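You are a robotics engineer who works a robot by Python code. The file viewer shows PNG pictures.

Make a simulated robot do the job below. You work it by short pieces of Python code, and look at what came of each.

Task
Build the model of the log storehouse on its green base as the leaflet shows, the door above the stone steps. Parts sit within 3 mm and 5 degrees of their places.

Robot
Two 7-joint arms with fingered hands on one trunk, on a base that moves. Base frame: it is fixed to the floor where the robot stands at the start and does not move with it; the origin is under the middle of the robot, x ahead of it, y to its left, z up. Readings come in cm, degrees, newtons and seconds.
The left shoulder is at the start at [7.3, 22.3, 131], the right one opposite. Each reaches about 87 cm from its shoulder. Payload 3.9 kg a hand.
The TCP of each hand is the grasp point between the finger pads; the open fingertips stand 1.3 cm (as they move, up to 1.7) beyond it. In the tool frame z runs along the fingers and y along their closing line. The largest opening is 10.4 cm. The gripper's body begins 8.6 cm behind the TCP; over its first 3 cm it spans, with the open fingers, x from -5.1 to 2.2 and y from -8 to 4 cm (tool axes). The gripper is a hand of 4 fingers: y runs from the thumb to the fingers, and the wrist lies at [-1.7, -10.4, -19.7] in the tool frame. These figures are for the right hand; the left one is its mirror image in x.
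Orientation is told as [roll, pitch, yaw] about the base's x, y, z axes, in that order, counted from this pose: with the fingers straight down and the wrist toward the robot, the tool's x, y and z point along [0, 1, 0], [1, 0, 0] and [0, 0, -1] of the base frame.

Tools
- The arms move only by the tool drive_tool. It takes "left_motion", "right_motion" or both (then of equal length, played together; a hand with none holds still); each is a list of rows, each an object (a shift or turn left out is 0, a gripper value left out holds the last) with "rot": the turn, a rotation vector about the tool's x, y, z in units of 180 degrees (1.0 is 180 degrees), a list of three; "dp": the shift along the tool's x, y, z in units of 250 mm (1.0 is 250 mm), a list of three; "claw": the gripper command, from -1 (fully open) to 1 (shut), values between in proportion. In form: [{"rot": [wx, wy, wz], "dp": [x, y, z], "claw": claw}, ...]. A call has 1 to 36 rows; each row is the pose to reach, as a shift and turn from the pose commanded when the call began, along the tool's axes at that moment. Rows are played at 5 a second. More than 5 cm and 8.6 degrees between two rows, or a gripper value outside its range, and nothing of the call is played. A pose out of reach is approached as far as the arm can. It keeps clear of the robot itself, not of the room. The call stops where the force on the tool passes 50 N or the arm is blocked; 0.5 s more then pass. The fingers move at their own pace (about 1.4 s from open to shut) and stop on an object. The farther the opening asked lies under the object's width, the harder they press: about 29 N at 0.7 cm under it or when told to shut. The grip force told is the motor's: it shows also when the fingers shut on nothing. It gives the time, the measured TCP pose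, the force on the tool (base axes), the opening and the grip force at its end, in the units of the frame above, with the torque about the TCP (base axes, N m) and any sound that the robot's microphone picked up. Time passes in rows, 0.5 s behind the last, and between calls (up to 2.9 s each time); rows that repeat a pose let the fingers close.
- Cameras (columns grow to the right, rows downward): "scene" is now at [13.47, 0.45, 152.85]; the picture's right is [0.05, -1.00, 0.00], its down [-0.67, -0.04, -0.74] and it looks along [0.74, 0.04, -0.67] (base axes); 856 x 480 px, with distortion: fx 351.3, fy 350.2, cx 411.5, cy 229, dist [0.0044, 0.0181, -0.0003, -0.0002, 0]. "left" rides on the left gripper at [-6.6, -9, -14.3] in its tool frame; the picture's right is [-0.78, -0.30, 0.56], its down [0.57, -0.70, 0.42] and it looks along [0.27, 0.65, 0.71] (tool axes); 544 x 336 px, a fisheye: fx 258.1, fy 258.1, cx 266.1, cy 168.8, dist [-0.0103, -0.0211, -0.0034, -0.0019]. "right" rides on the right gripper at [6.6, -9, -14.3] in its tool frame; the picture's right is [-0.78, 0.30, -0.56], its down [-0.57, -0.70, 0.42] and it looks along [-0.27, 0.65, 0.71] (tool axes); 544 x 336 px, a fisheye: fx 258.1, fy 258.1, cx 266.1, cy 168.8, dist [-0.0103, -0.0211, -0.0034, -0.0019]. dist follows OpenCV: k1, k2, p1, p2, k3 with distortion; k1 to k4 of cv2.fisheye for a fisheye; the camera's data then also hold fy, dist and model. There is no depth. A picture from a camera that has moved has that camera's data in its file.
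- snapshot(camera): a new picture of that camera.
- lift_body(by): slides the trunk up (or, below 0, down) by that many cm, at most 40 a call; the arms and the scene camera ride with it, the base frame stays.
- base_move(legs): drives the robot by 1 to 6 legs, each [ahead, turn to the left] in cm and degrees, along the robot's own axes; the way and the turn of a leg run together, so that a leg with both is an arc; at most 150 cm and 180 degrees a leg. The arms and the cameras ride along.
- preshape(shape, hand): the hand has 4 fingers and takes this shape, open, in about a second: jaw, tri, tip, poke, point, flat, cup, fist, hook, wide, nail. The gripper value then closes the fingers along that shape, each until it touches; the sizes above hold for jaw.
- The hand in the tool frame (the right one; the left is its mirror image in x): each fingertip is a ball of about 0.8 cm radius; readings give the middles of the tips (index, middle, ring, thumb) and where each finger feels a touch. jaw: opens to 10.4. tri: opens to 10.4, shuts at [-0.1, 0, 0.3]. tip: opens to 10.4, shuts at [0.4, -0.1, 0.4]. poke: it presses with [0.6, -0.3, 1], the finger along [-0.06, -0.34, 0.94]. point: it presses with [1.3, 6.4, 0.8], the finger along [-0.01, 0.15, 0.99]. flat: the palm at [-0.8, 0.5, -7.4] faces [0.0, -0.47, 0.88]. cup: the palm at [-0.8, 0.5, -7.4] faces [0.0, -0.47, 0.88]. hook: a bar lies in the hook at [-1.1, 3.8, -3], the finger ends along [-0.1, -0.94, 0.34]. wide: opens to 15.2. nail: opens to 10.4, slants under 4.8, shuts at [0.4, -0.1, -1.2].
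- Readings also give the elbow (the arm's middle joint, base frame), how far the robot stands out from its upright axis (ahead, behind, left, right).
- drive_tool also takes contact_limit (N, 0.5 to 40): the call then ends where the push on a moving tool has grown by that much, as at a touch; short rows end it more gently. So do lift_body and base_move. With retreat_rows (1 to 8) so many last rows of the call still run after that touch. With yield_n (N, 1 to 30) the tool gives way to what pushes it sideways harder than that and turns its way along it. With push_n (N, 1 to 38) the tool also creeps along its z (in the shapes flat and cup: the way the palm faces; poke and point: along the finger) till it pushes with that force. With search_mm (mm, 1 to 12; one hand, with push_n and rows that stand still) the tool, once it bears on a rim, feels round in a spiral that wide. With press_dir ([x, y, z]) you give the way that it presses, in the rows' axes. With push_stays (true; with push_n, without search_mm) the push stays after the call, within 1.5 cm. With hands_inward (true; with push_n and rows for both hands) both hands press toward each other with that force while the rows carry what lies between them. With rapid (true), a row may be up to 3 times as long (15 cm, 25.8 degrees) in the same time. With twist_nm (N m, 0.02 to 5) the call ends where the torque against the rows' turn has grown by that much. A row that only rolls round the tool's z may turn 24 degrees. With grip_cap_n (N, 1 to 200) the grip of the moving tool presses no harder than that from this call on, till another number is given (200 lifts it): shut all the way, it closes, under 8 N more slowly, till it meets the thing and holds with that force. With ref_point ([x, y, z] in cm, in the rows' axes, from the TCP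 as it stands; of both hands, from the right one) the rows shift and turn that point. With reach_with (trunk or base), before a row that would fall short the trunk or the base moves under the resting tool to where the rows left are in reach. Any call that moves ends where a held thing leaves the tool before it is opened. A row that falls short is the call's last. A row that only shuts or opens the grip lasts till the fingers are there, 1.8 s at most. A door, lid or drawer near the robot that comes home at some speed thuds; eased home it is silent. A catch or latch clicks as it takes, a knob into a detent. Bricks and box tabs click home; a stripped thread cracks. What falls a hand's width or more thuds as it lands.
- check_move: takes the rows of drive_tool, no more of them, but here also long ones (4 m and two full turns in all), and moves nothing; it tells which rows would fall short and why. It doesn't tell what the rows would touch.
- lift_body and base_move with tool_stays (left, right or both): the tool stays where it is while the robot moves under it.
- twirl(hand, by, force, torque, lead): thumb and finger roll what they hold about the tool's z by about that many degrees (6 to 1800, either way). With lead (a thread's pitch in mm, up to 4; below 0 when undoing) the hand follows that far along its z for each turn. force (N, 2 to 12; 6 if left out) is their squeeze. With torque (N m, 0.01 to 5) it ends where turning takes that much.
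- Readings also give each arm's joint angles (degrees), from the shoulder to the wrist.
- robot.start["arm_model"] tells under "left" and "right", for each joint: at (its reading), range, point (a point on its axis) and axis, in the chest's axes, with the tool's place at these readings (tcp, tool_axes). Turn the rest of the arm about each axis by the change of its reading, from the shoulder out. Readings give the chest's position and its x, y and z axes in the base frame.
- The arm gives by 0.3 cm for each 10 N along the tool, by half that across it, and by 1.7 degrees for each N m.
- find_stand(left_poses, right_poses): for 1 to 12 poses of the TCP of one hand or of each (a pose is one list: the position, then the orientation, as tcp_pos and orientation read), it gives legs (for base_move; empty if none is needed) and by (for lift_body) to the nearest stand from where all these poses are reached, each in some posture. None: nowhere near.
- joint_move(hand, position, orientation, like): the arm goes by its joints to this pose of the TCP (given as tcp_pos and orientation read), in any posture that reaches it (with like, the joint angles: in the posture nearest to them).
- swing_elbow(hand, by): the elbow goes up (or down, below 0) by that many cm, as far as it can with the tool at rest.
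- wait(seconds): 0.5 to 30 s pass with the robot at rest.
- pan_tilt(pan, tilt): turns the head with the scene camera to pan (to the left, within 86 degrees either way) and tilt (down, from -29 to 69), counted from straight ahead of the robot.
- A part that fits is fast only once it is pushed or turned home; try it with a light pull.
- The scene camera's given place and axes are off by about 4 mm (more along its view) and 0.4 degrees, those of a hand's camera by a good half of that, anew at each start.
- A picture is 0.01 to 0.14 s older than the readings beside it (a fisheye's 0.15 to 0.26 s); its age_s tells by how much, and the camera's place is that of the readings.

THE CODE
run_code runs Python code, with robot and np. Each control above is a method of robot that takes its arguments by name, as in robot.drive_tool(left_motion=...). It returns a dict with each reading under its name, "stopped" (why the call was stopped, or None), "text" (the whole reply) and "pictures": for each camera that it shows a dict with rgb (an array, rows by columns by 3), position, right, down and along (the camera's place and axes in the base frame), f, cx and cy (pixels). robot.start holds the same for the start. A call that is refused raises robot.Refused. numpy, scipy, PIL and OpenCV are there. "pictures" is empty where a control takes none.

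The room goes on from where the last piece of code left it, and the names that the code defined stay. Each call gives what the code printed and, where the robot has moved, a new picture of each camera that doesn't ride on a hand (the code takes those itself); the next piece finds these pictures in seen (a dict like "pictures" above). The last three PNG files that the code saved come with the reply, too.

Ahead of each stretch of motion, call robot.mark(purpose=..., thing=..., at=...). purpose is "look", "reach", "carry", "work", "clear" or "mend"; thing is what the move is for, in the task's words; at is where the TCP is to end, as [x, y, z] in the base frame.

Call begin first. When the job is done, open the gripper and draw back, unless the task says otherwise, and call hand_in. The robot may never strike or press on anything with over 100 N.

Request:
begin()

```text
The code runs in /workdir/runs/start0.
time: 0.0
left_tcp_pos: [44.37, 18.77, 112.1]
left_orientation: [0.0, 0.0, 0.0]
left_wrist_force: [-0.6, -0.8, 0.3]
left_torque: [-0.01, 0.0, -0.03]
left_grip_width: 10.41
left_finger_force: 0.0
left_shape: jaw
left_fingertips: [[-1.17, 5.83, 0.31], [1.07, 5.99, 0.37], [3.49, 6.0, 0.02], [-0.02, -6.02, 0.11]]
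left_joint angles: [9.6, 12.5, -16.2, 143.7, 1.8, -114.1, 23.2]
left_elbow: [15.13, 27.36, 103.48]
right_tcp_pos: [50.8, -27.22, 116.67]
right_orientation: [0.0, 0.0, -0.1]
right_wrist_force: [-0.5, 0.5, -0.5]
right_torque: [-0.02, 0.02, -0.03]
right_grip_width: 10.34
right_finger_force: 0.0
right_shape: jaw
right_fingertips: [[1.19, 5.93, 0.28], [-1.1, 6.01, 0.43], [-3.59, 5.9, -0.08], [-0.06, -5.99, 0.12]]
right_joint angles: [19.3, 33.1, 0.4, 133.6, 30.7, -109.8, 27.4]
right_elbow: [19.58, -37.26, 109.13]
trunk travel left (down, up): [-76.3, 17.7]
robot x, y, heading: [0.05, 0.14, -0.1]
stands out: [58.6, 23.5, 33.9, 44.7]
chest position: [-0.01, -0.1, 130.94]
chest axes: [[1.0, 0.0, -0.0001], [0.0, 1.0, 0.0], [0.0001, 0.0, 1.0]]
head pan, tilt: [3.1, 41.9]
at 0 s; pictures: scene
```

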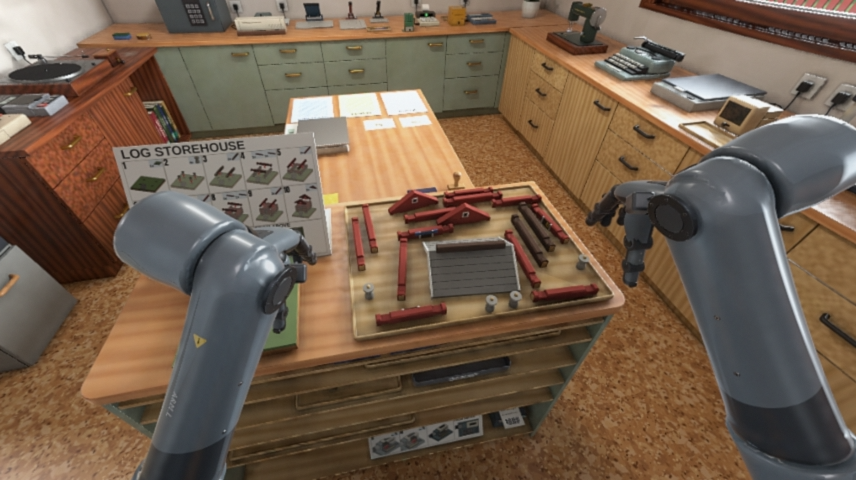

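```python
from PIL import Image
import cv2, json
print(robot.start.keys())
print(robot.start['text'])
print(robot.start['arm_model'])
def save(pic,name,scale=1,box=None):
    im=Image.fromarray(pic['rgb'])
    if box: im=im.crop(box)
    if scale!=1: im=im.resize((int(im.width*scale),int(im.height*scale)),Image.LANCZOS)
    im.save(name)
s=robot.snapshot(camera='scene'); print(s.keys(), s['text'])
P=s['pictures']['scene']; print({k:v for k,v in P.items() if k!='rgb'})
save(P,'a.png',4,(330,170,640,350))
L=robot.snapshot(camera='left')['pictures']['left']; save(L,'l.png',2)
R=robot.snapshot(camera='right')['pictures']['right']; save(R,'r.png',2)
print({k:v for k,v in L.items() if k!='rgb'})
```

```text
dict_keys(['stopped', 'text', 'time', 'left_tcp_pos', 'left_orientation', 'left_wrist_force', 'left_torque', 'left_grip_width', 'left_finger_force', 'left_shape', 'left_fingertips', 'left_joint angles', 'left_elbow', 'right_tcp_pos', 'right_orientation', 'right_wrist_force', 'right_torque', 'right_grip_width', 'right_finger_force', 'right_shape', 'right_fingertips', 'right_joint angles', 'right_elbow', 'trunk travel left (down, up)', 'robot x, y, heading', 'stands out', 'chest position', 'chest axes', 'head pan, tilt', 'pictures', 'arm_model'])
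time: 0.0
left_tcp_pos: [44.37, 18.77, 112.1]
left_orientation: [0.0, 0.0, 0.0]
left_wrist_force: [-0.6, -0.8, 0.3]
left_torque: [-0.01, 0.0, -0.03]
left_grip_width: 10.41
left_finger_force: 0.0
left_shape: jaw
left_fingertips: [[-1.17, 5.83, 0.31], [1.07, 5.99, 0.37], [3.49, 6.0, 0.02], [-0.02, -6.02, 0.11]]
left_joint angles: [9.6, 12.5, -16.2, 143.7, 1.8, -114.1, 23.2]
left_elbow: [15.13, 27.36, 103.48]
right_tcp_pos: [50.8, -27.22, 116.67]
right_orientation: [0.0, 0.0, -0.1]
right_wrist_force: [-0.5, 0.5, -0.5]
right_torque: [-0.02, 0.02, -0.03]
right_grip_width: 10.34
right_finger_force: 0.0
right_shape: jaw
right_fingertips: [[1.19, 5.93, 0.28], [-1.1, 6.01, 0.43], [-3.59, 5.9, -0.08], [-0.06, -5.99, 0.12]]
right_joint angles: [19.3, 33.1, 0.4, 133.6, 30.7, -109.8, 27.4]
right_elbow: [19.58, -37.26, 109.13]
trunk travel left (down, up): [-76.3, 17.7]
robot x, y, heading: [0.05, 0.14, -0.1]
stands out: [58.6, 23.5, 33.9, 44.7]
chest position: [-0.01, -0.1, 130.94]
chest axes: [[1.0, 0.0, -0.0001], [0.0, 1.0, 0.0], [0.0001, 0.0, 1.0]]
head pan, tilt: [3.1, 41.9]
{'left': {'at': [9.59, 12.47, -16.19, 143.72, 1.79, -114.12, 23.22], 'range': [[-66.0, 170.0], [-23.0, 147.0], [-147.0, 147.0], [2.0, 144.0], [-164.0, 164.0], [-115.0, 115.0], [-172.0, 172.0]], 'point': [[6.98, 15.36, 0.01], [7.32, 22.3, 0.03], [8.77, 24.14, -8.32], [14.94, 27.48, -27.54], [22.12, 23.16, -19.95], [33.89, 20.48, 0.77], [37.2, 20.48, -3.62]], 'axis': [[0.0, -0.9554, -0.2955], [0.986, -0.0492, 0.1594], [-0.1662, -0.2118, 0.9631], [-0.2881, -0.9236, -0.2529], [-0.424, 0.3598, -0.8311], [-0.3147, -0.919, -0.2373], [-0.6018, -0.0002, 0.7987]], 'slides': [False, False, False, False, False, False, False], 'tcp': [44.33, 18.8, -18.88], 'tool_axes': [[-0.0003, 1.0, 0.0001], [1.0, 0.0003, -0.0001], [-0.0001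, 0.0001, -1.0]]}, 'right': {'at': [19.33, 33.11, 0.37, 133.55, 30.75, -109.77, 27.35], 'range': [[-66.0, 170.0], [-23.0, 147.0], [-147.0, 147.0], [2.0, 144.0], [-164.0, 164.0], [-115.0, 115.0], [-172.0, 172.0]], 'point': [[6.98, -15.35, 0.01], [7.66, -22.27, 0.12], [10.42, -26.87, -6.7], [19.68, -37.33, -21.65], [27.36, -33.56, -14.26], [40.37, -29.01, 5.37], [43.68, -29.01, 0.97]], 'axis': [[0.0, -0.9553, 0.2956], [-0.9436, -0.0978, -0.3164], [0.3184, -0.5303, -0.7857], [-0.097, -0.8427, 0.5295], [0.464, 0.4324, 0.7731], [0.3668, -0.8882, 0.2766], [0.6019, -0.0001, -0.7986]], 'slides': [False, False, False, False, False, False, False], 'tcp': [50.82, -27.33, -14.29], 'tool_axes': [[0.0001, 1.0, -0.0001], [1.0, -0.0001, 0.0001], [0.0001, -0.0001, -1.0]]}}
dict_keys(['stopped', 'text', 'taken', 'pictures']) taken
{'position': array([ 13.47,   0.45, 152.85]), 'right': array([ 0.054 , -0.9985,  0.    ]), 'down': array([-0.6673, -0.0361, -0.7439]), 'along': array([ 0.7428,  0.0402, -0.6683]), 'f': 351.3, 'cx': 411.5, 'cy': 229.0, 'fy': 350.2, 'dist': array([ 0.0044,  0.0181, -0.0003, -0.0002,  0.    ]), 'model': 'radial', 'age_s': 0.105}
{'position': array([ 35.43,  12.19, 126.32]), 'right': array([-0.2968, -0.776 , -0.5564]), 'down': array([-0.7011,  0.5727, -0.4247]), 'along': array([ 0.6483,  0.2641, -0.7141]), 'f': 258.1, 'cx': 266.1, 'cy': 168.8, 'fy': 258.1, 'dist': array([-0.0103, -0.0211, -0.0034, -0.0019]), 'model': 'fisheye', 'age_s': 0.224}
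at 0 s; pictures: a.png, l.png, r.png
```

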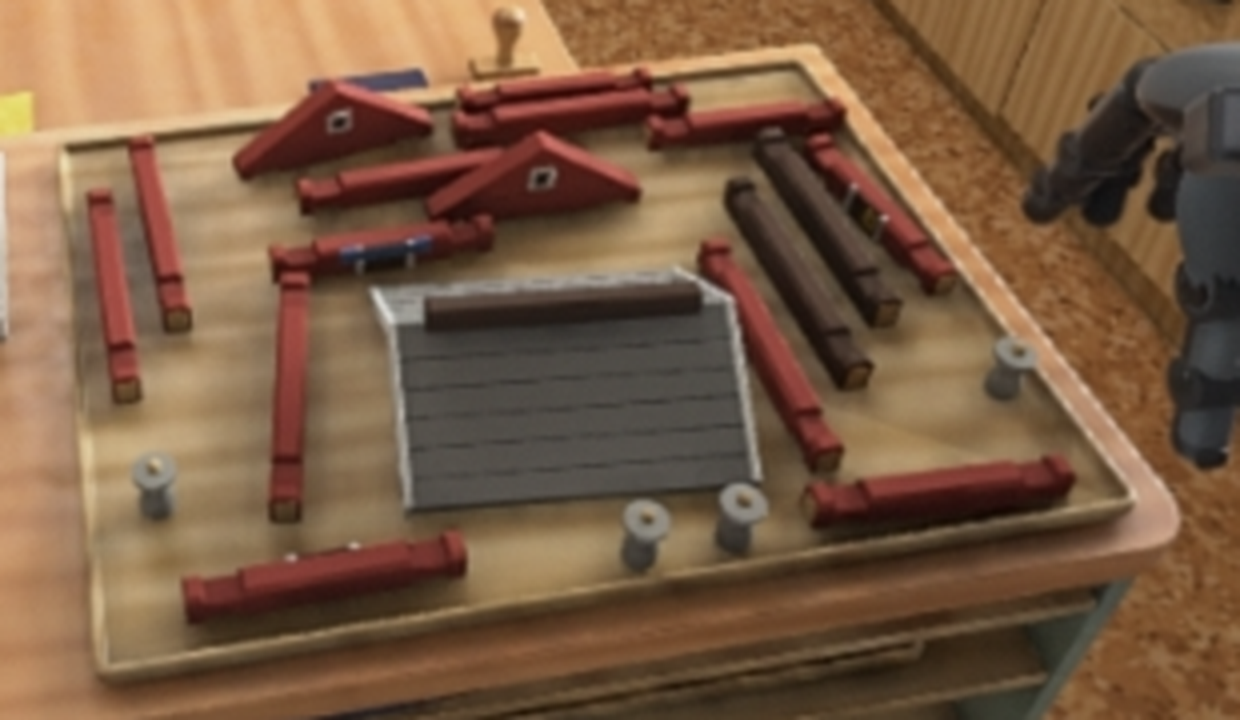

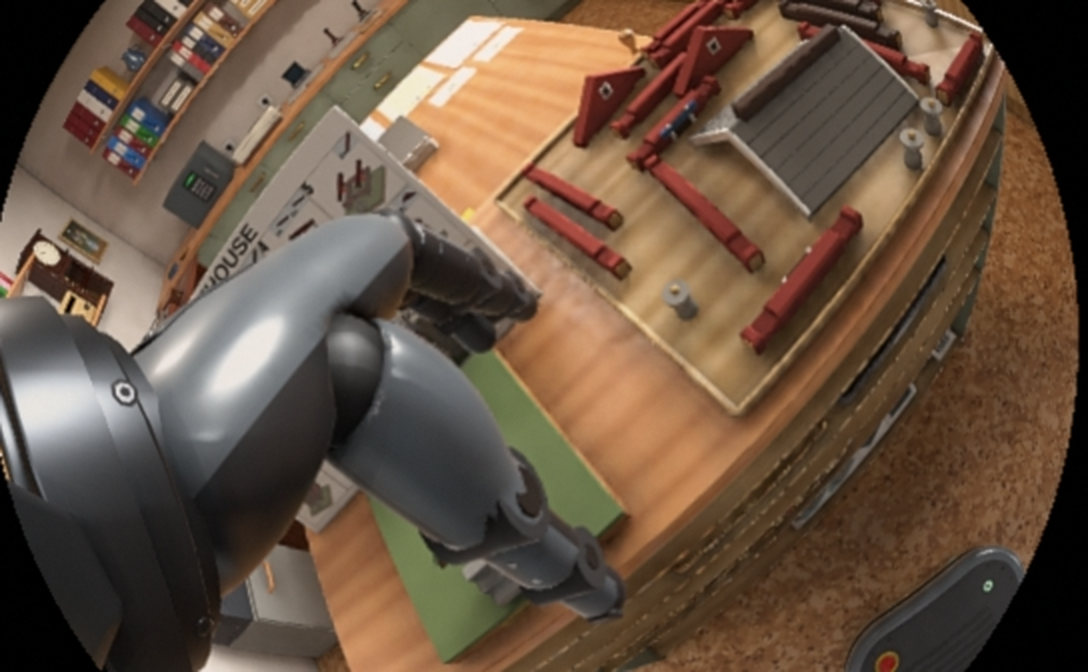

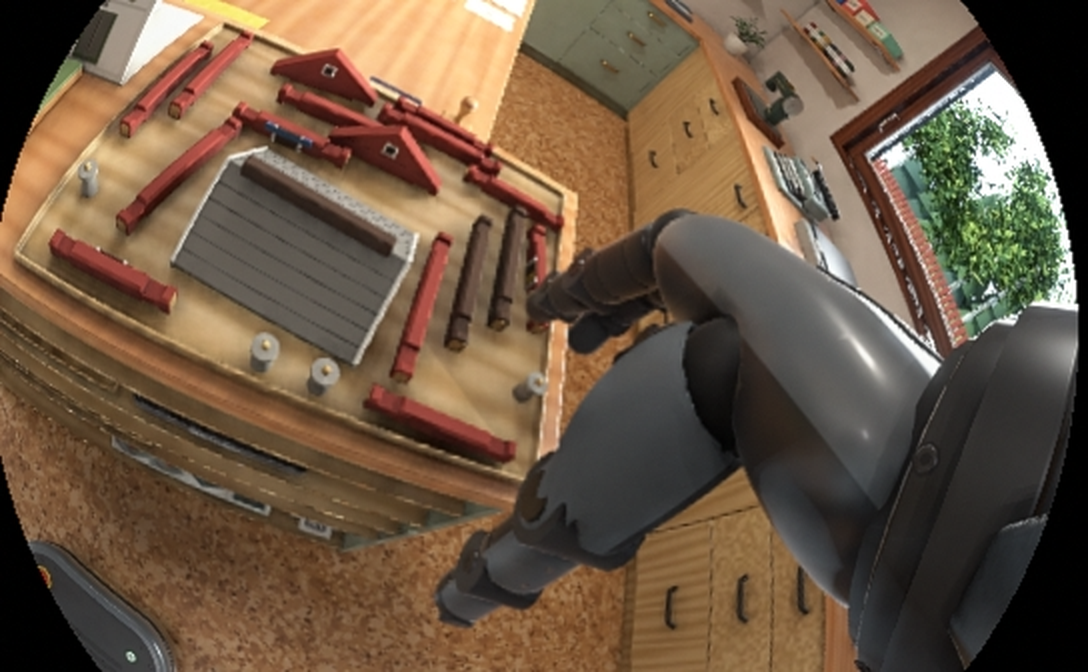

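```python
lib = r'''
import numpy as np, cv2
from PIL import Image, ImageDraw
from scipy.spatial.transform import Rotation as Rot, Slerp
from scipy.optimize import least_squares
R0=np.array([[0,1,0],[1,0,0],[0,0,-1.]]).T
def o2R(o): return Rot.from_euler('xyz',o,degrees=True).as_matrix()@R0
def R2o(R): return Rot.from_matrix(R@R0.T).as_euler('xyz',degrees=True)
def camR(P):
    M=np.array([P['right'],P['down'],P['along']],float)
    u,s,vt=np.linalg.svd(M); return u@vt
def KK(P): return np.array([[P['f'],0,P['cx']],[0,P.get('fy',P['f']),P['cy']],[0,0,1.]])
def proj(P,X):
    X=np.asarray(X,float); sh=X.shape[:-1]; X=X.reshape(-1,3)
    c=(X-P['position'])@camR(P).T
    d=P['dist']
    if P['model']=='fisheye':
        r=np.hypot(c[:,0],c[:,1])+1e-12; th=np.arctan2(r,c[:,2])
        td=th*(1+d[0]*th**2+d[1]*th**4+d[2]*th**6+d[3]*th**8)
        x=c[:,0]/r*td; y=c[:,1]/r*td
    else:
        a=c[:,0]/c[:,2]; b=c[:,1]/c[:,2]; r2=a*a+b*b
        k=1+d[0]*r2+d[1]*r2**2+d[4]*r2**3
        x=a*k+2*d[2]*a*b+d[3]*(r2+2*a*a); y=b*k+d[2]*(r2+2*b*b)+2*d[3]*a*b
    return np.stack([P['f']*x+P['cx'],P['fy']*y+P['cy']],-1).reshape(sh+(2,))
def ray(P,uv):
    uv=np.asarray(uv,float); sh=uv.shape[:-1]; uv=uv.reshape(-1,2)
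    x=(uv[:,0]-P['cx'])/P['f']; y=(uv[:,1]-P['cy'])/P['fy']; d=P['dist']
    if P['model']=='fisheye':
        td=np.hypot(x,y)+1e-12; th=td.copy()
        for i in range(20):
            th=td/(1+d[0]*th**2+d[1]*th**4+d[2]*th**6+d[3]*th**8)
        c=np.stack([x/td*np.sin(th),y/td*np.sin(th),np.cos(th)],-1)
    else:
        a,b=x.copy(),y.copy()
        for i in range(20):
            r2=a*a+b*b; k=1+d[0]*r2+d[1]*r2**2+d[4]*r2**3
            a,b=(x-2*d[2]*a*b-d[3]*(r2+2*a*a))/k,(y-d[2]*(r2+2*b*b)-2*d[3]*a*b)/k
        c=np.stack([a,b,np.ones_like(a)],-1); c/=np.linalg.norm(c,axis=1)[:,None]
    return (c@camR(P)).reshape(sh+(3,))
def onz(P,uv,z):
    d=ray(P,uv); t=(z-P['position'][2])/d[...,2]
    return P['position']+d*t[...,None]
def tri(obs):
    A=np.zeros((3,3)); b=np.zeros(3)
    for P,uv in obs:
        d=ray(P,uv); M=np.eye(3)-np.outer(d,d); A+=M; b+=M@P['position']
    X=np.linalg.solve(A,b)
    return X,[np.round(proj(P,X)-uv,1) for P,uv in obs]
def save(pic,name,scale=1,box=None):
    im=Image.fromarray(pic['rgb'] if isinstance(pic,dict) else pic)
    if box: im=im.crop(box)
    if scale!=1: im=im.resize((int(im.width*scale),int(im.height*scale)),Image.BICUBIC)
    im.save(name)
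def ortho(P,z,x0,x1,y0,y1,ppc=20):
    # top view: up=+x, left=+y
    xs=x1-(np.arange(int((x1-x0)*ppc))+.5)/ppc; ys=y1-(np.arange(int((y1-y0)*ppc))+.5)/ppc
    X,Y=np.meshgrid(xs,ys,indexing='ij'); uv=proj(P,np.stack([X,Y,np.full_like(X,z)],-1)).astype(np.float32)
    return cv2.remap(P['rgb'],uv[...,0],uv[...,1],cv2.INTER_CUBIC)
def grid(im,x0,x1,y0,y1,ppc,step=5):
    I=Image.fromarray(im); D=ImageDraw.Draw(I,'RGBA')
    for x in np.arange(np.ceil(x0/step)*step,x1,step):
        r=(x1-x)*ppc; D.line([(0,r),(I.width,r)],fill=(0,255,255,70)); D.text((2,r),'%g'%x,fill=(0,0,255,255))
    for y in np.arange(np.ceil(y0/step)*step,y1,step):
        c=(y1-y)*ppc; D.line([(c,0),(c,I.height)],fill=(0,255,255,70)); D.text((c,2),'%g'%y,fill=(0,0,255,255))
    return np.array(I)
'''
open('lib.py','w').write(lib); exec(lib)
S0,L0,Rr0=P,L,R
# posts' top pegs
def sc(u,v): return (330+(u+.5)/4-.5,170+(v+.5)/4-.5)
def h(u,v): return ((u+.5)/2-.5,(v+.5)/2-.5)
print(tri([(S0,sc(155,465)),(L0,h(680,291)),(Rr0,h(86,167))]))
print(tri([(S0,sc(648,517)),(L0,h(914,136)),(Rr0,h(266,343))]))
print(tri([(S0,sc(744,499)),(L0,h(934,104)),(Rr0,h(327,370))]))
print('tray corner',tri([(S0,sc(103,672)),(L0,h(736,412)),(Rr0,h(17,258))]))
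print('tray corner',tri([(S0,sc(62,146)),(L0,h(498,202)),(Rr0,h(226,24))]))
save(S0,'a.png',5,(100,125,340,265))
```

```text
(array([60.58127518, 11.80117351, 93.13473531]), [array([2.1, 1.6]), array([-2.7, -0.1]), array([-0.4, -0.6])])
(array([ 58.95114691, -14.16542609,  92.86406278]), [array([1.6, 0.9]), array([-2. , -1.1]), array([-1.5,  0.5])])
(array([ 60.28736465, -19.41752258,  92.85039618]), [array([2. , 1.4]), array([-2. , -1.3]), array([-1.7, -0.1])])
tray corner (array([50.67174469, 13.35278871, 88.89528869]), [array([2.2, 1.5]), array([-0.6,  1.6]), array([ 0.3, -2.6])])
tray corner (array([92.82587405, 23.55993947, 89.2177745 ]), [array([1.9, 0.8]), array([-2.3,  0.3]), array([-0.3,  0.3])])
at 0 s; pictures: a.png
```

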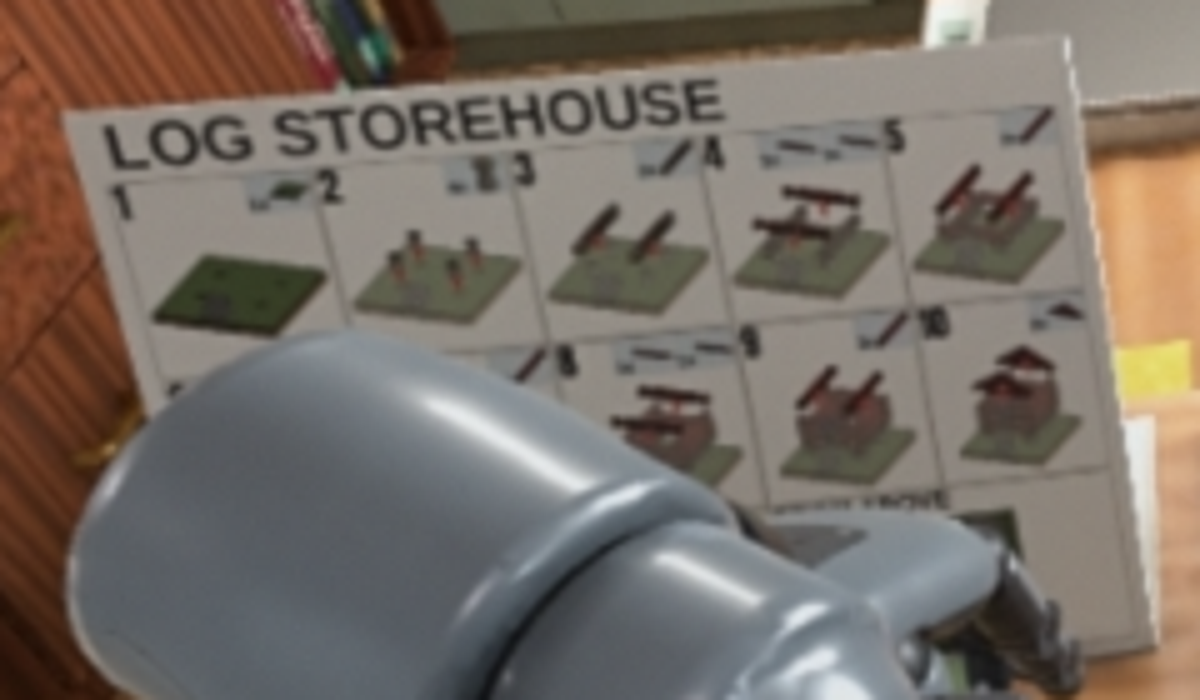

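```python
save(grid(ortho(S0,89.5,35,115,-50,70,11),35,115,-50,70,11),'a.png')
print(onz(S0,[[82,392],[95,402],[610,308],[622,300],[297,347],[297,285],[330,253]],88))
print(onz(L0,[h(445,658),h(624,514),h(490,350),h(370,497)],89))
```

```text
[[ 38.59631434  60.87373769  88.        ]
 [ 36.99188215  57.36534418  88.        ]
 [ 61.83528037 -40.69510193  88.        ]
 [ 64.19278601 -44.15201433  88.        ]
 [ 48.82210776  25.3635925   88.        ]
 [ 64.4317757   30.07100578  88.        ]
 [ 75.19068515  24.72793138  88.        ]]
[[43.43500403 46.43311104 89.        ]
 [48.54215943 24.69298373 89.        ]
 [71.58988791 31.00369329 89.        ]
 [64.39413655 52.29995411 89.        ]]
at 0 s; pictures: a.png
```

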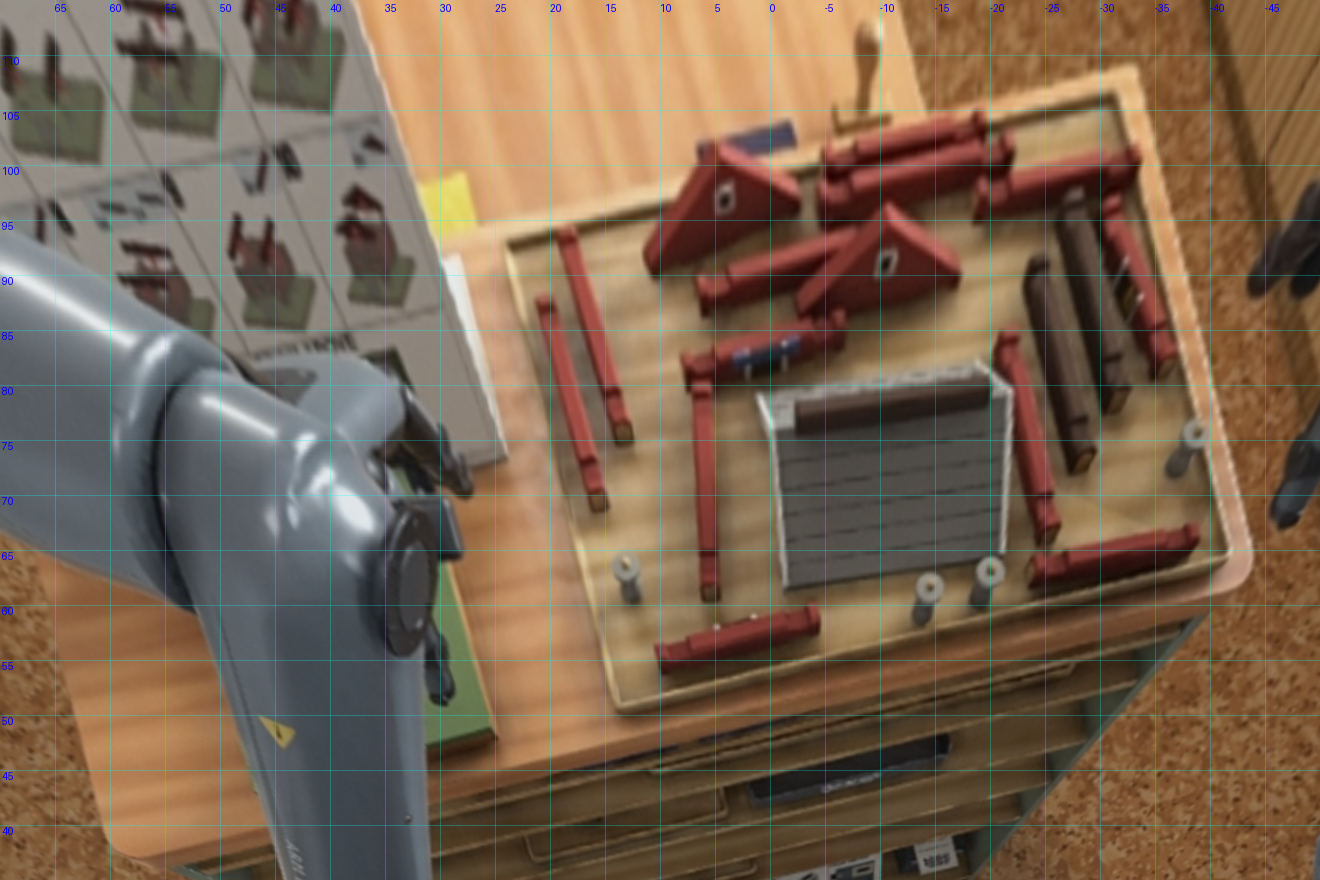

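```python
print(tri([(L0,h(988,586)),(Rr0,h(130,656))]))
print(tri([(L0,h(886,662)),(Rr0,h(42,578))]))
for z in (20,25,30):
    print(z,onz(L0,[h(850,650),h(900,597),h(960,556),h(1000,548),h(1020,570)],z).round(1).tolist())
    print(z,onz(Rr0,[h(40,542),h(80,560),h(150,618),h(175,660)],z).round(1).tolist())
lib2=r'''
AM=robot.start['arm_model']
def fk(side,q,allp=False):
    m=AM[side]; R=np.eye(3); t=np.zeros(3); pts=[]; axs=[]
    for i in range(7):
        p=np.array(m['point'][i]); a=np.array(m['axis'][i]); a=a/np.linalg.norm(a)
        pts.append(R@p+t); axs.append(R@a)
        Ri=Rot.from_rotvec(a*np.radians(q[i]-m['at'][i])).as_matrix()
        t=t+R@(p-Ri@p); R=R@Ri
    T=R@np.array(m['tcp'])+t; RT=R@np.array(m['tool_axes']).T
    return (T,RT,np.array(pts),np.array(axs)) if allp else (T,RT)
def ik(side,p,R,q0,wreg=0.002,margin=3):
    rg=np.array(AM[side]['range']); lo=rg[:,0]+margin; hi=rg[:,1]-margin
    q0=np.clip(q0,lo+.01,hi-.01)
    def f(q):
        T,RT=fk(side,q)
        return np.r_[T-p,20*Rot.from_matrix(RT@R.T).as_rotvec(),wreg*(q-q0)]
    s=least_squares(f,q0,bounds=(lo,hi),max_nfev=60)
    return s.x,np.linalg.norm(s.fun[:6])
'''
exec(lib2); open('lib2.py','w').write(lib2)
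for side in ('left','right'):
    p=np.array(AM[side]['point']); print(np.linalg.norm(p[3]-p[1]),np.linalg.norm(p[5]-p[3]),np.linalg.norm(np.array(AM[side]['tcp'])-p[5]))
print(robot.find_stand(right_poses=[[100,-12,91,0,0,14],[57,38,95,0,0,14],[57,44,95,0,0,104],[64,-31,91,0,0,14],[88,-33,91,0,0,-76],[98,-26,91,0,0,14]]))
print(robot.find_stand(right_poses=[[100,-12,91,0,0,14],[57,38,95,0,0,14],[57,44,95,0,0,104],[64,-31,91,0,0,14],[88,-33,91,0,0,104],[98,-26,91,0,0,14]]))
```

```text
(array([ 14.83228428, -11.44084871,  24.85729454]), [array([-0.2, -0.2]), array([-0.1,  0.3])])
(array([15.05380083, 12.17981113, 24.82623615]), [array([0.4, 0.5]), array([ 0.1, -0.6])])
20 [[21.4, 17.6, 20.0], [25.1, 4.6, 20.0], [24.0, -9.8, 20.0], [18.7, -18.3, 20.0], [10.6, -20.6, 20.0]]
20 [[20.5, 17.3, 20.0], [24.9, 6.9, 20.0], [24.9, -11.8, 20.0], [19.8, -19.8, 20.0]]
25 [[22.0, 17.4, 25.0], [25.6, 4.9, 25.0], [24.5, -8.8, 25.0], [19.5, -16.9, 25.0], [11.7, -19.1, 25.0]]
25 [[21.5, 15.6, 25.0], [25.7, 5.7, 25.0], [25.7, -12.2, 25.0], [20.8, -19.9, 25.0]]
30 [[22.7, 17.1, 30.0], [26.1, 5.3, 30.0], [25.0, -7.7, 30.0], [20.3, -15.4, 30.0], [12.9, -17.6, 30.0]]
30 [[22.4, 13.8, 30.0], [26.4, 4.4, 30.0], [26.4, -12.6, 30.0], [21.8, -19.9, 30.0]]
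29.068912948371498 34.778709004216935 22.314535621428465
29.07261426153486 35.033967802691144 22.328020512351742
{'stopped': None, 'text': 'legs: [[0.0, -26.6], [16.77, 0.0], [0.0, 86.6]]\nby: -20.0', 'legs': [[0.0, -26.6], [16.77, 0.0], [0.0, 86.6]], 'by': -20.0, 'pictures': {}}
{'stopped': None, 'text': 'legs: [[0.0, -45.0], [31.82, 0.0], [0.0, 135.0]]\nby: -20.0', 'legs': [[0.0, -45.0], [31.82, 0.0], [0.0, 135.0]], 'by': -20.0, 'pictures': {}}
at 0 s; pictures: scene
```

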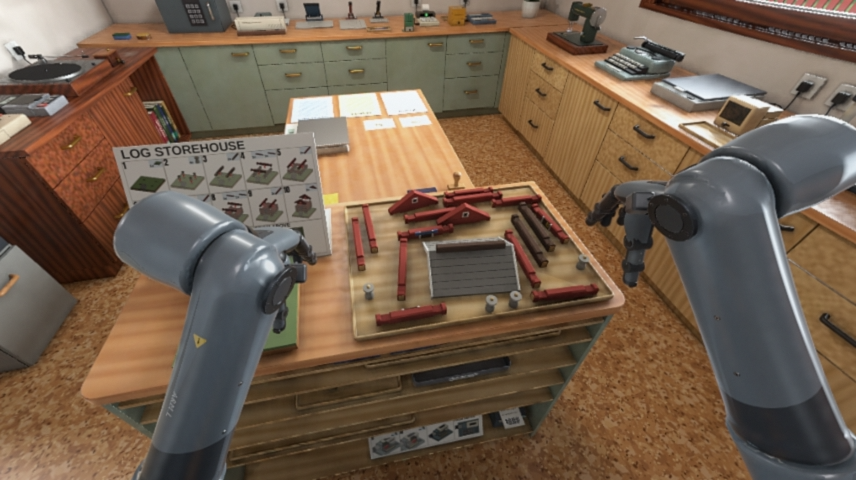

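```python
TH=14.2
def W(u,v): 
    c,s=np.cos(np.radians(TH)),np.sin(np.radians(TH)); return np.array([u*c-v*s,u*s+v*c])
def UV(x,y):
    c,s=np.cos(np.radians(TH)),np.sin(np.radians(TH)); return np.array([x*c+y*s,-x*s+y*c])
poses={'H':(102,-12,90,14),'G':(99,-13,90,14),'I':(98,-26,90,14),'J+':(88,-33,90,107),'J-':(88,-33,90,-73),
'dk2+':(87,-29,90,102),'dk2-':(87,-29,90,-78),'dk1+':(81,-26,90,102),'K+':(75,-23,90,102),'M':(64,-31,90,14),'p4':(72,-37,91,14),
'B+':(84.5,16,90,104),'A+':(78.5,18,90,104),'C+':(70,6,90,92),'D+':(57,3,90,192),'D0':(57,3,90,12),'gab1':(93,4.5,92,25),
'siteF':(51,37,97,14),'siteF180':(51,37,97,194),'siteB':(65,40,97,14),'siteL':(56,44,97,104),'siteR':(59,33,97,104),'siteRoof':(58,38,112,104)}
def wr(side,pose,u,v,hd,dz):
    x,y,z,yaw=pose; b=W(u,v); Rb=Rot.from_euler('z',hd,degrees=True).as_matrix()
    p=Rb.T@(np.array([x,y,z])-np.array([b[0],b[1],131+dz])); R=Rb.T@o2R([0,0,yaw])
    return p,R
for st in [(19,0,14,-8),(19,-5,14,-8),(20,-8,14,-10),(20,-5,25,-10)]:
    out=[]
    for k,ps in poses.items():
        p,R=wr('right',ps,*st)
        w=p+R@np.array([-1.7,-10.4,-19.7]); d=np.linalg.norm(w-np.array(AM['right']['point'][1]))
        out.append('%s:%.0f'%(k,d))
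    print(st,' '.join(out))
st=(20,-5,14,-10)
for k,ps in poses.items():
    p,R=wr('right',ps,*st)
    best=None
    for q0 in ([50,30,0,70,0,-80,0],[50,30,0,70,0,-80,90],[50,30,0,70,0,-80,-90],[50,30,0,70,60,-80,0],[50,30,0,70,-60,-80,0]):
        q,e=ik('right',p,R,np.array(q0,float))
        if best is None or e<best[1]-0.02: best=(q,e)
    print(k,best[0].round(0),round(best[1],2),(fk('right',best[0],True)[2][3]+[0,0,131+st[3]]).round(0))
```

```text
(19, 0, 14, -8) H:63 G:60 I:61 J+:69 J-:54 dk2+:66 dk2-:54 dk1+:59 K+:53 M:33 p4:42 B+:63 A+:58 C+:44 D+:44 D0:25 gab1:56 siteF:49 siteF180:64 siteB:57 siteL:58 siteR:50 siteRoof:54
(19, -5, 14, -8) H:61 G:58 I:58 J+:66 J-:53 dk2+:63 dk2-:52 dk1+:56 K+:50 M:30 p4:39 B+:63 A+:59 C+:45 D+:46 D0:28 gab1:56 siteF:54 siteF180:68 siteB:61 siteL:61 siteR:53 siteRoof:57
(20, -8, 14, -10) H:60 G:57 I:56 J+:63 J-:50 dk2+:60 dk2-:50 dk1+:54 K+:47 M:26 p4:35 B+:63 A+:59 C+:44 D+:45 D0:28 gab1:55 siteF:56 siteF180:69 siteB:62 siteL:63 siteR:54 siteRoof:59
(20, -5, 25, -10) H:57 G:54 I:54 J+:62 J-:48 dk2+:59 dk2-:48 dk1+:53 K+:46 M:28 p4:37 B+:58 A+:53 C+:39 D+:40 D0:22 gab1:51 siteF:50 siteF180:63 siteB:56 siteL:56 siteR:48 siteRoof:53
H [ 47.  16.   3.  56.  13. -66.   2.] 0.0 [ 32. -27. 105.]
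G [ 39.  16.   4.  68.  13. -71.   2.] 0.0 [ 29. -28. 102.]
I [ 35.  24.  14.  70.  22. -73. -11.] 0.0 [ 27. -33. 102.]
J+ [  55.   41.   13.   28.   52. -111. -112.] 0.01 [ 32. -38. 113.]
J- [ 28.  13.  14.  79. -30. -98.  70.] 0.0 [ 24. -28.  98.]
dk2+ [  40.   38.   12.   56.   63. -112.  -94.] 0.0 [ 28. -38. 107.]
dk2- [  29.   10.   11.   79.  -33. -104.   76.] 0.0 [ 25. -26.  98.]
dk1+ [  23.   38.   12.   83.   73. -112.  -79.] 0.0 [ 21. -40. 102.]
K+ [  11.   35.   14.  102.   76. -112.  -71.] 0.0 [ 16. -39.  99.]
M [   4.  -20.   44.  141.   10. -104.  -43.] 0.01 [ 11. -14.  93.]
p4 [  0.   9.  39. 124.  29. -97. -25.] 0.0 [  9. -29.  93.]
B+ [ 56.  -1.  -3.  53.  44. -91. -65.] 0.0 [ 33. -17. 107.]
A+ [ 45.  -2. -12.  72.  45. -93. -55.] 0.0 [ 30. -18. 102.]
C+ [ 18.  15. -18. 115.  49. -95. -36.] 0.0 [ 19. -28.  95.]
D+ [  43.   37.  -50.  116.   98. -112.  -93.] 0.0 [ 29. -35. 106.]
D0 [-10.  16. -54. 138. -28. -96.  46.] 0.0 [  4. -28.  93.]
gab1 [ 40.   4.  -8.  76.   8. -76.   8.] 0.0 [ 29. -21. 101.]
siteF [  57.  -20.  -69.   81.   10. -109.   89.] 0.0 [ 27.  -6. 106.]
siteF180 [ 100.  -20.  -70.   34.  122.  -96. -106.] 1.35 [ 30.  -1. 122.]
siteB [ 67. -20. -57.  58.  12. -91.  77.] 0.0 [ 29.  -5. 110.]
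siteL [ 64. -20. -44.  63.  48. -73. -17.] 0.0 [ 29.  -6. 109.]
siteR [ 42. -13. -37.  89.  38. -91. -23.] 0.0 [ 26. -11. 101.]
siteRoof [ 68. -20. -25.  78.  45. -97. -15.] 0.0 [ 31.  -6. 111.]
at 0 s; pictures: none, as the robot has not moved
```

```python
def bestik(side,p,R):
    rg=np.array(AM[side]['range']); best=None
    for q0 in ([40,30,0,80,0,-80,0],[40,30,0,80,60,-80,-60],[40,30,0,80,-60,-80,60]):
        q,e=ik(side,p,R,np.array(q0,float),margin=6)
        if best is None or e<best[1]-0.02: best=(q,e)
    return best
for st in [(20,-0.6,25,-7),(20,-5,30,-7),(20,-5,25,-7)]:
    print(st)
    for k,ps in poses.items():
        p,R=wr('right',ps,*st)
        q,e=bestik('right',p,R)
        print('  ',k,q.round(0),round(e,2),(fk('right',q,True)[2][3]+[0,0,131+st[3]]).round(0))
TR,_=tri([(S0,(313.5,132)),(L0,h(339,105))]); BR,_=tri([(S0,(331,254)),(L0,h(541,289))])
print(TR,BR,onz(S0,(113,147),TR[2]))
```

```text
(20, -0.6, 25, -7)
   H [ 33.  27.  14.  64.  19. -66.  -3.] 0.0 [ 26. -34. 105.]
   G [ 27.  25.  16.  74.  19. -70.  -3.] 0.0 [ 23. -34. 103.]
   I [ 23.  33.  28.  70.  28. -71. -17.] 0.0 [ 21. -38. 104.]
   J+ [  45.   62.  -15.   21.   88. -103. -120.] 0.79 [ 25. -45. 118.]
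   J- [ 19.  20.  29.  80. -26. -92.  66.] 0.0 [ 19. -33. 100.]
   dk2+ [  28.   52.   18.   48.   70. -109. -102.] 0.0 [ 21. -44. 111.]
   dk2- [ 19.  16.  26.  83. -30. -98.  73.] 0.0 [ 20. -31.  99.]
   dk1+ [   8.   48.   24.   79.   79. -109.  -88.] 0.0 [ 13. -44. 106.]
   K+ [  -5.   41.   28.   99.   81. -109.  -80.] 0.0 [  7. -42. 103.]
   M [-20.  -4.  52. 137.  37. -91. -31.] 0.0 [ -1. -22.  96.]
   p4 [ -7.  12.  57. 117.  37. -93. -33.] 0.0 [  5. -31.  96.]
   B+ [ 39.  12.   1.  72.  49. -95. -64.] 0.0 [ 29. -26. 104.]
   A+ [ 30.  11.  -6.  88.  49. -95. -55.] 0.0 [ 25. -26. 101.]
   C+ [  2.  20.  -2. 122.  52. -95. -43.] 0.0 [ 11. -32.  97.]
   D+ [  24.   54.  -38.  126.   96. -109.  -98.] 0.0 [ 20. -44. 109.]
   D0 [-47. -17. -40. 138. -45. -67.  15.] 1.59 [-10. -10. 103.]
   gab1 [ 27.  14.   3.  87.  12. -77.   4.] 0.0 [ 23. -28. 100.]
   siteF [  67.    9.  -80.  106.   32. -109.  113.] 0.01 [ 35. -18. 113.]
   siteF180 [  65.   -3.  -48.   69.   89. -109.  -88.] 0.0 [ 34. -13. 113.]
   siteB [ 38. -17. -40.  77. -20. -96.  60.] 0.0 [ 24. -10. 103.]
   siteL [ 40. -13. -35.  85.  31. -86. -21.] 0.0 [ 26. -12. 103.]
   siteR [ 29.   2. -33. 108.  39. -93. -21.] 0.0 [ 24. -20. 100.]
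   siteRoof [  50.   -9.  -23.  100.   40. -107.  -13.] 0.0 [ 30. -13. 107.]
(20, -5, 30, -7)
   H [ 27.  26.  17.  73.  16. -69.   1.] 0.0 [ 23. -34. 103.]
   G [ 21.  23.  19.  82.  15. -73.   1.] 0.0 [ 21. -34. 101.]
   I [ 17.  30.  32.  80.  25. -74. -13.] 0.0 [ 18. -37. 102.]
   J+ [  20.   58.   18.   49.   78. -109. -106.] 0.0 [ 18. -47. 112.]
   J- [ 15.  16.  33.  88. -30. -95.  66.] 0.0 [ 17. -31.  98.]
   dk2+ [  13.   50.   26.   66.   75. -109.  -93.] 0.0 [ 15. -45. 108.]
   dk2- [  16.   13.   29.   89.  -33. -101.   73.] 0.0 [ 18. -30.  98.]
   dk1+ [  -1.   43.   31.   90.   79. -109.  -82.] 0.0 [  9. -43. 104.]
   K+ [ -11.   36.   33.  108.   79. -109.  -76.] 0.0 [  4. -41. 102.]
   M [  38.  -15.   99.  138.    1. -109.  -75.] 0.39 [ 24. -16. 101.]
   p4 [-11.   6.  60. 126.  37. -93. -31.] 0.0 [  2. -28.  96.]
   B+ [ 36.  13.   1.  76.  48. -94. -59.] 0.0 [ 28. -27. 103.]
   A+ [ 28.  12.  -6.  90.  48. -94. -51.] 0.0 [ 24. -27. 100.]
   C+ [ -0.  20.  -4. 125.  49. -93. -38.] 0.0 [ 10. -32.  97.]
   D+ [  21.   51.  -36.  127.   94. -109.  -93.] 0.0 [ 19. -43. 107.]
   D0 [-51. -17. -44. 138. -50. -66.  21.] 0.68 [-11. -10. 104.]
   gab1 [ 23.  14.   4.  91.   8. -78.   8.] 0.0 [ 22. -28. 100.]
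   siteF [  68.    6.  -78.   99.   33. -109.  114.] 0.01 [ 35. -17. 113.]
   siteF180 [  66.   -6.  -43.   62.   84. -109.  -89.] 0.0 [ 33. -12. 113.]
   siteB [ 42. -17. -37.  72. -19. -96.  65.] 0.0 [ 25. -10. 105.]
   siteL [ 42. -14. -32.  80.  29. -83. -19.] 0.0 [ 26. -11. 104.]
   siteR [ 30.   1. -32. 105.  36. -91. -19.] 0.0 [ 24. -20. 100.]
   siteRoof [  52.  -10.  -22.   97.   37. -105.  -12.] 0.0 [ 30. -13. 108.]
(20, -5, 25, -7)
   H [ 33.  24.  12.  68.  15. -67.   2.] 0.0 [ 26. -33. 104.]
   G [ 26.  22.  13.  78.  15. -71.   2.] 0.0 [ 23. -32. 102.]
   I [ 21.  29.  25.  77.  25. -72. -12.] 0.0 [ 20. -36. 102.]
   J+ [  30.   54.   12.   45.   74. -109. -107.] 0.0 [ 22. -45. 112.]
   J- [ 18.  15.  26.  85. -29. -96.  68.] 0.0 [ 19. -31.  99.]
   dk2+ [  21.   47.   20.   63.   72. -109.  -93.] 0.0 [ 19. -43. 108.]
   dk2- [  19.   12.   23.   86.  -33. -101.   75.] 0.0 [ 20. -29.  98.]
   dk1+ [   6.   43.   24.   88.   77. -109.  -82.] 0.0 [ 13. -43. 104.]
   K+ [  -4.   36.   26.  106.   78. -109.  -75.] 0.0 [  7. -41. 101.]
   M [   5.  -17.   65.  138.   19. -104.  -48.] 1.34 [ 11. -16.  96.]
   p4 [-10.   7.  52. 125.  35. -92. -28.] 0.0 [  3. -28.  96.]
   B+ [ 41.   9.  -2.  69.  47. -92. -61.] 0.0 [ 30. -24. 105.]
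   A+ [ 33.   8.  -9.  85.  47. -93. -52.] 0.0 [ 26. -24. 101.]
   C+ [  5.  20.  -9. 121.  49. -92. -37.] 0.0 [ 12. -32.  97.]
   D+ [  29.   47.  -42.  123.   94. -109.  -93.] 0.0 [ 23. -41. 107.]
   D0 [-39.  -4. -44. 138. -43. -75.  29.] 0.01 [ -9. -17. 100.]
   gab1 [ 28.  11.  -1.  86.   8. -76.   8.] 0.0 [ 24. -27. 100.]
   siteF [  64.   -2.  -76.   93.   25. -109.  106.] 0.01 [ 33. -14. 111.]
   siteF180 [  71.  -14.  -42.   51.   82. -109.  -95.] 0.0 [ 32.  -8. 115.]
   siteB [ 48. -17. -44.  67. -10. -94.  69.] 0.0 [ 27.  -9. 106.]
   siteL [ 46. -17. -34.  74.  32. -80. -20.] 0.0 [ 27.  -9. 106.]
   siteR [ 33.  -3. -34. 100.  36. -90. -21.] 0.0 [ 25. -17. 101.]
   siteRoof [  55.  -14.  -23.   91.   37. -103.  -14.] 0.0 [ 30. -10. 109.]
[ 88.9888687   26.99787541 114.41843327] [65.07876963 20.4999766  98.07452866] [ 79.35402971  68.9280756  114.41843327]
at 0 s; pictures: none, as the robot has not moved
```

```python
for st in [(20,-3,28,0),(20,-3,35,0)]:
    print(st)
    for k,ps in poses.items():
        p,R=wr('right',ps,*st)
        q,e=bestik('right',p,R)
        print('  ',k,q.round(0),round(e,2),(fk('right',q,True)[2][3]+[0,0,131+st[3]]).round(0))
```

```text
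(20, -3, 28, 0)
   H [ 28.  26.  14.  60.  18. -57.  -2.] 0.0 [ 24. -34. 110.]
   G [ 22.  23.  16.  71.  17. -61.  -2.] 0.0 [ 21. -34. 108.]
   I [ 18.  31.  27.  68.  29. -62. -17.] 0.0 [ 19. -38. 109.]
   J+ [  37.   59.  -11.   21.   88.  -96. -123.] 0.87 [ 24. -45. 122.]
   J- [ 13.  17.  29.  77. -27. -86.  73.] 0.0 [ 16. -32. 105.]
   dk2+ [  26.   44.   30.   44.   55. -106. -109.] 0.0 [ 21. -42. 115.]
   dk2- [ 14.  14.  26.  79. -30. -91.  80.] 0.0 [ 17. -30. 105.]
   dk1+ [   7.   36.   31.   77.   64. -109.  -95.] 0.0 [ 13. -40. 109.]
   K+ [  -5.   29.   31.   96.   67. -109.  -88.] 0.0 [  7. -38. 106.]
   M [-31.  -7.  43. 132.  36. -74. -32.] 0.0 [ -6. -20. 105.]
   p4 [-16.   7.  53. 115.  39. -80. -34.] 0.0 [  0. -28. 103.]
   B+ [ 36.  12.   0.  65.  47. -87. -69.] 0.0 [ 27. -26. 110.]
   A+ [ 26.  11.  -7.  81.  47. -87. -59.] 0.0 [ 23. -26. 107.]
   C+ [ -3.  21.  -7. 116.  49. -84. -46.] 0.0 [  8. -32. 104.]
   D+ [  16.   45.  -39.  120.   81. -109. -103.] 0.0 [ 17. -41. 111.]
   D0 [-35.  19. -39. 134. -34. -70.  52.] 0.0 [ -9. -29. 107.]
   gab1 [ 21.  13.   2.  83.   9. -67.   6.] 0.0 [ 21. -28. 106.]
   siteF [ 19. -17. -59.  84. -29. -99.  74.] 0.0 [ 16. -11. 106.]
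   siteF180 [  57.  -11.  -41.   58.   71. -109.  -98.] 0.0 [ 31. -11. 116.]
   siteB [ 34. -17. -40.  68. -22. -87.  66.] 0.01 [ 23. -10. 109.]
   siteL [ 36. -13. -35.  77.  28. -76. -24.] 0.0 [ 24. -12. 109.]
   siteR [ 24.   3. -36. 101.  35. -83. -25.] 0.0 [ 21. -21. 105.]
   siteRoof [ 42.  -7. -28.  99.  36. -98. -15.] 0.0 [ 28. -15. 111.]
(20, -3, 35, 0)
   H [ 21.  28.  22.  66.  19. -60.  -3.] 0.0 [ 20. -36. 109.]
   G [ 15.  25.  24.  76.  19. -63.  -3.] 0.0 [ 17. -35. 107.]
   I [ 11.  32.  37.  71.  30. -64. -19.] 0.0 [ 15. -39. 108.]
   J+ [  27.   63.   -0.   21.   87.  -98. -125.] 0.59 [ 20. -47. 122.]
   J- [  8.  17.  39.  81. -27. -85.  70.] 0.0 [ 14. -32. 105.]
   dk2+ [  16.   46.   40.   49.   56. -108. -110.] 0.0 [ 17. -44. 114.]
   dk2- [  9.  14.  35.  83. -30. -90.  77.] 0.0 [ 14. -31. 104.]
   dk1+ [  -2.   37.   39.   79.   67. -109.  -96.] 0.0 [  8. -41. 109.]
   K+ [ -12.   28.   40.   98.   69. -109.  -89.] 0.0 [  3. -38. 107.]
   M [-32. -12.  54. 132.  41. -75. -36.] 0.0 [ -6. -18. 105.]
   p4 [-18.   5.  63. 115.  42. -81. -37.] 0.0 [ -1. -27. 103.]
   B+ [ 28.  17.   5.  75.  49. -89. -66.] 0.0 [ 24. -29. 108.]
   A+ [ 19.  15.  -2.  89.  49. -88. -58.] 0.0 [ 20. -29. 106.]
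   C+ [-10.  20.   1. 121.  49. -84. -47.] 0.0 [  4. -32. 104.]
   D+ [   5.   48.  -29.  124.   80. -109. -103.] 0.0 [ 12. -43. 111.]
   D0 [-43.  18. -34. 136. -36. -66.  54.] 0.0 [-13. -28. 109.]
   gab1 [ 15.  15.   9.  89.  10. -69.   5.] 0.0 [ 18. -30. 105.]
   siteF [  14.  -15.  -54.   90.  -34. -100.   72.] 0.0 [ 15. -12. 105.]
   siteF180 [  52.   -0.  -42.   71.   75. -109.  -91.] 0.0 [ 31. -16. 114.]
   siteB [ 29. -14. -34.  76. -28. -89.  63.] 0.0 [ 22. -12. 108.]
   siteL [ 32.  -6. -33.  86.  28. -78. -21.] 0.0 [ 24. -16. 108.]
   siteR [ 19.   9. -32. 108.  35. -84. -22.] 0.0 [ 19. -25. 105.]
   siteRoof [  38.   -1.  -25.  107.   36. -101.  -13.] 0.0 [ 27. -18. 110.]
at 0 s; pictures: none, as the robot has not moved
```

```python
import pickle
def snap(cam,n=1):
    ps=[robot.snapshot(camera=cam)['pictures'][cam] for i in range(n)]
    P=dict(ps[-1]); 
    if n>1: P['rgb']=np.clip(np.mean([p['rgb'].astype(np.float32) for p in ps],0)+.5,0,255).astype(np.uint8)
    return P
a=snap('scene'); b=snap('scene'); print(np.abs(a['rgb'].astype(int)-b['rgb']).mean(), a['position'],b['position'])
S0=snap('scene',6); L0=snap('left',6); Rr0=snap('right',6)
PIC={'S0':S0,'L0':L0,'R0':Rr0}
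def keep(): pickle.dump(PIC,open('pics.pkl','wb'))
keep()
robot.mark(purpose='reach',thing='stand at the table between the parts tray and the green base',at=[77,7,116.7])
r=robot.base_move(legs=[[12,0],[8.3,33]])
print(r['text'])
```

```text
0.7982509086188992 [ 13.47   0.45 152.85] [ 13.47   0.45 152.85]
time: 3.2
left_tcp_pos: [47.04, 41.99, 112.02]
left_orientation: [0.0, 0.1, 32.8]
left_wrist_force: [0.0, 0.2, 0.5]
left_torque: [-0.01, 0.04, -0.01]
left_grip_width: 10.41
left_finger_force: 0.0
left_shape: jaw
left_fingertips: [[-1.17, 5.83, 0.31], [1.07, 5.99, 0.37], [3.49, 6.0, 0.02], [-0.02, -6.02, 0.11]]
left_joint angles: [9.6, 12.5, -16.2, 143.6, 1.8, -114.1, 23.2]
left_elbow: [17.79, 33.43, 103.49]
right_tcp_pos: [77.29, 6.94, 116.56]
right_orientation: [0.0, 0.0, 32.9]
right_wrist_force: [-0.2, 0.6, 0.3]
right_torque: [-0.01, 0.02, 0.01]
right_grip_width: 10.37
right_finger_force: 0.1
right_shape: jaw
right_fingertips: [[1.19, 5.93, 0.28], [-1.1, 6.01, 0.43], [-3.5, 6.03, 0.0], [-0.06, -5.99, 0.12]]
right_joint angles: [19.3, 33.1, 0.3, 133.5, 30.7, -109.7, 27.3]
right_elbow: [56.56, -18.66, 109.33]
trunk travel left (down, up): [-76.3, 17.7]
robot x, y, heading: [19.93, 2.19, 32.8]
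stands out: [58.6, 23.7, 34.0, 44.7]
chest position: [19.7, 2.34, 130.93]
chest axes: [[0.841, 0.5411, -0.0004], [-0.5411, 0.841, -0.0003], [0.0002, 0.0005, 1.0]]
head pan, tilt: [3.1, 41.9]
at 3 s; pictures: scene
```

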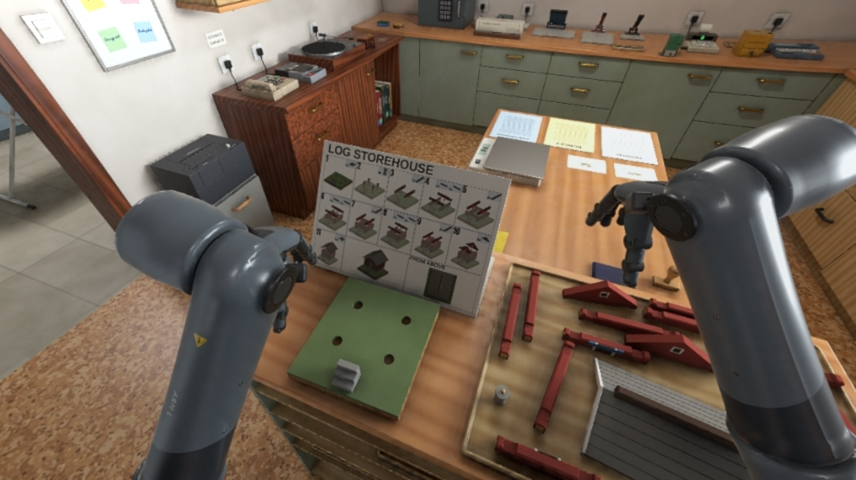

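```python
S1=snap('scene',12); L1=snap('left',8); Rr1=snap('right',8)
PIC.update(S1=S1,L1=L1,R1=Rr1); keep()
save(S1,'a.png',6,(300,135,520,320)); save(L1,'l.png',2.5); save(Rr1,'r.png',2.5)
```

```text
at 3 s; pictures: a.png, l.png, r.png
```

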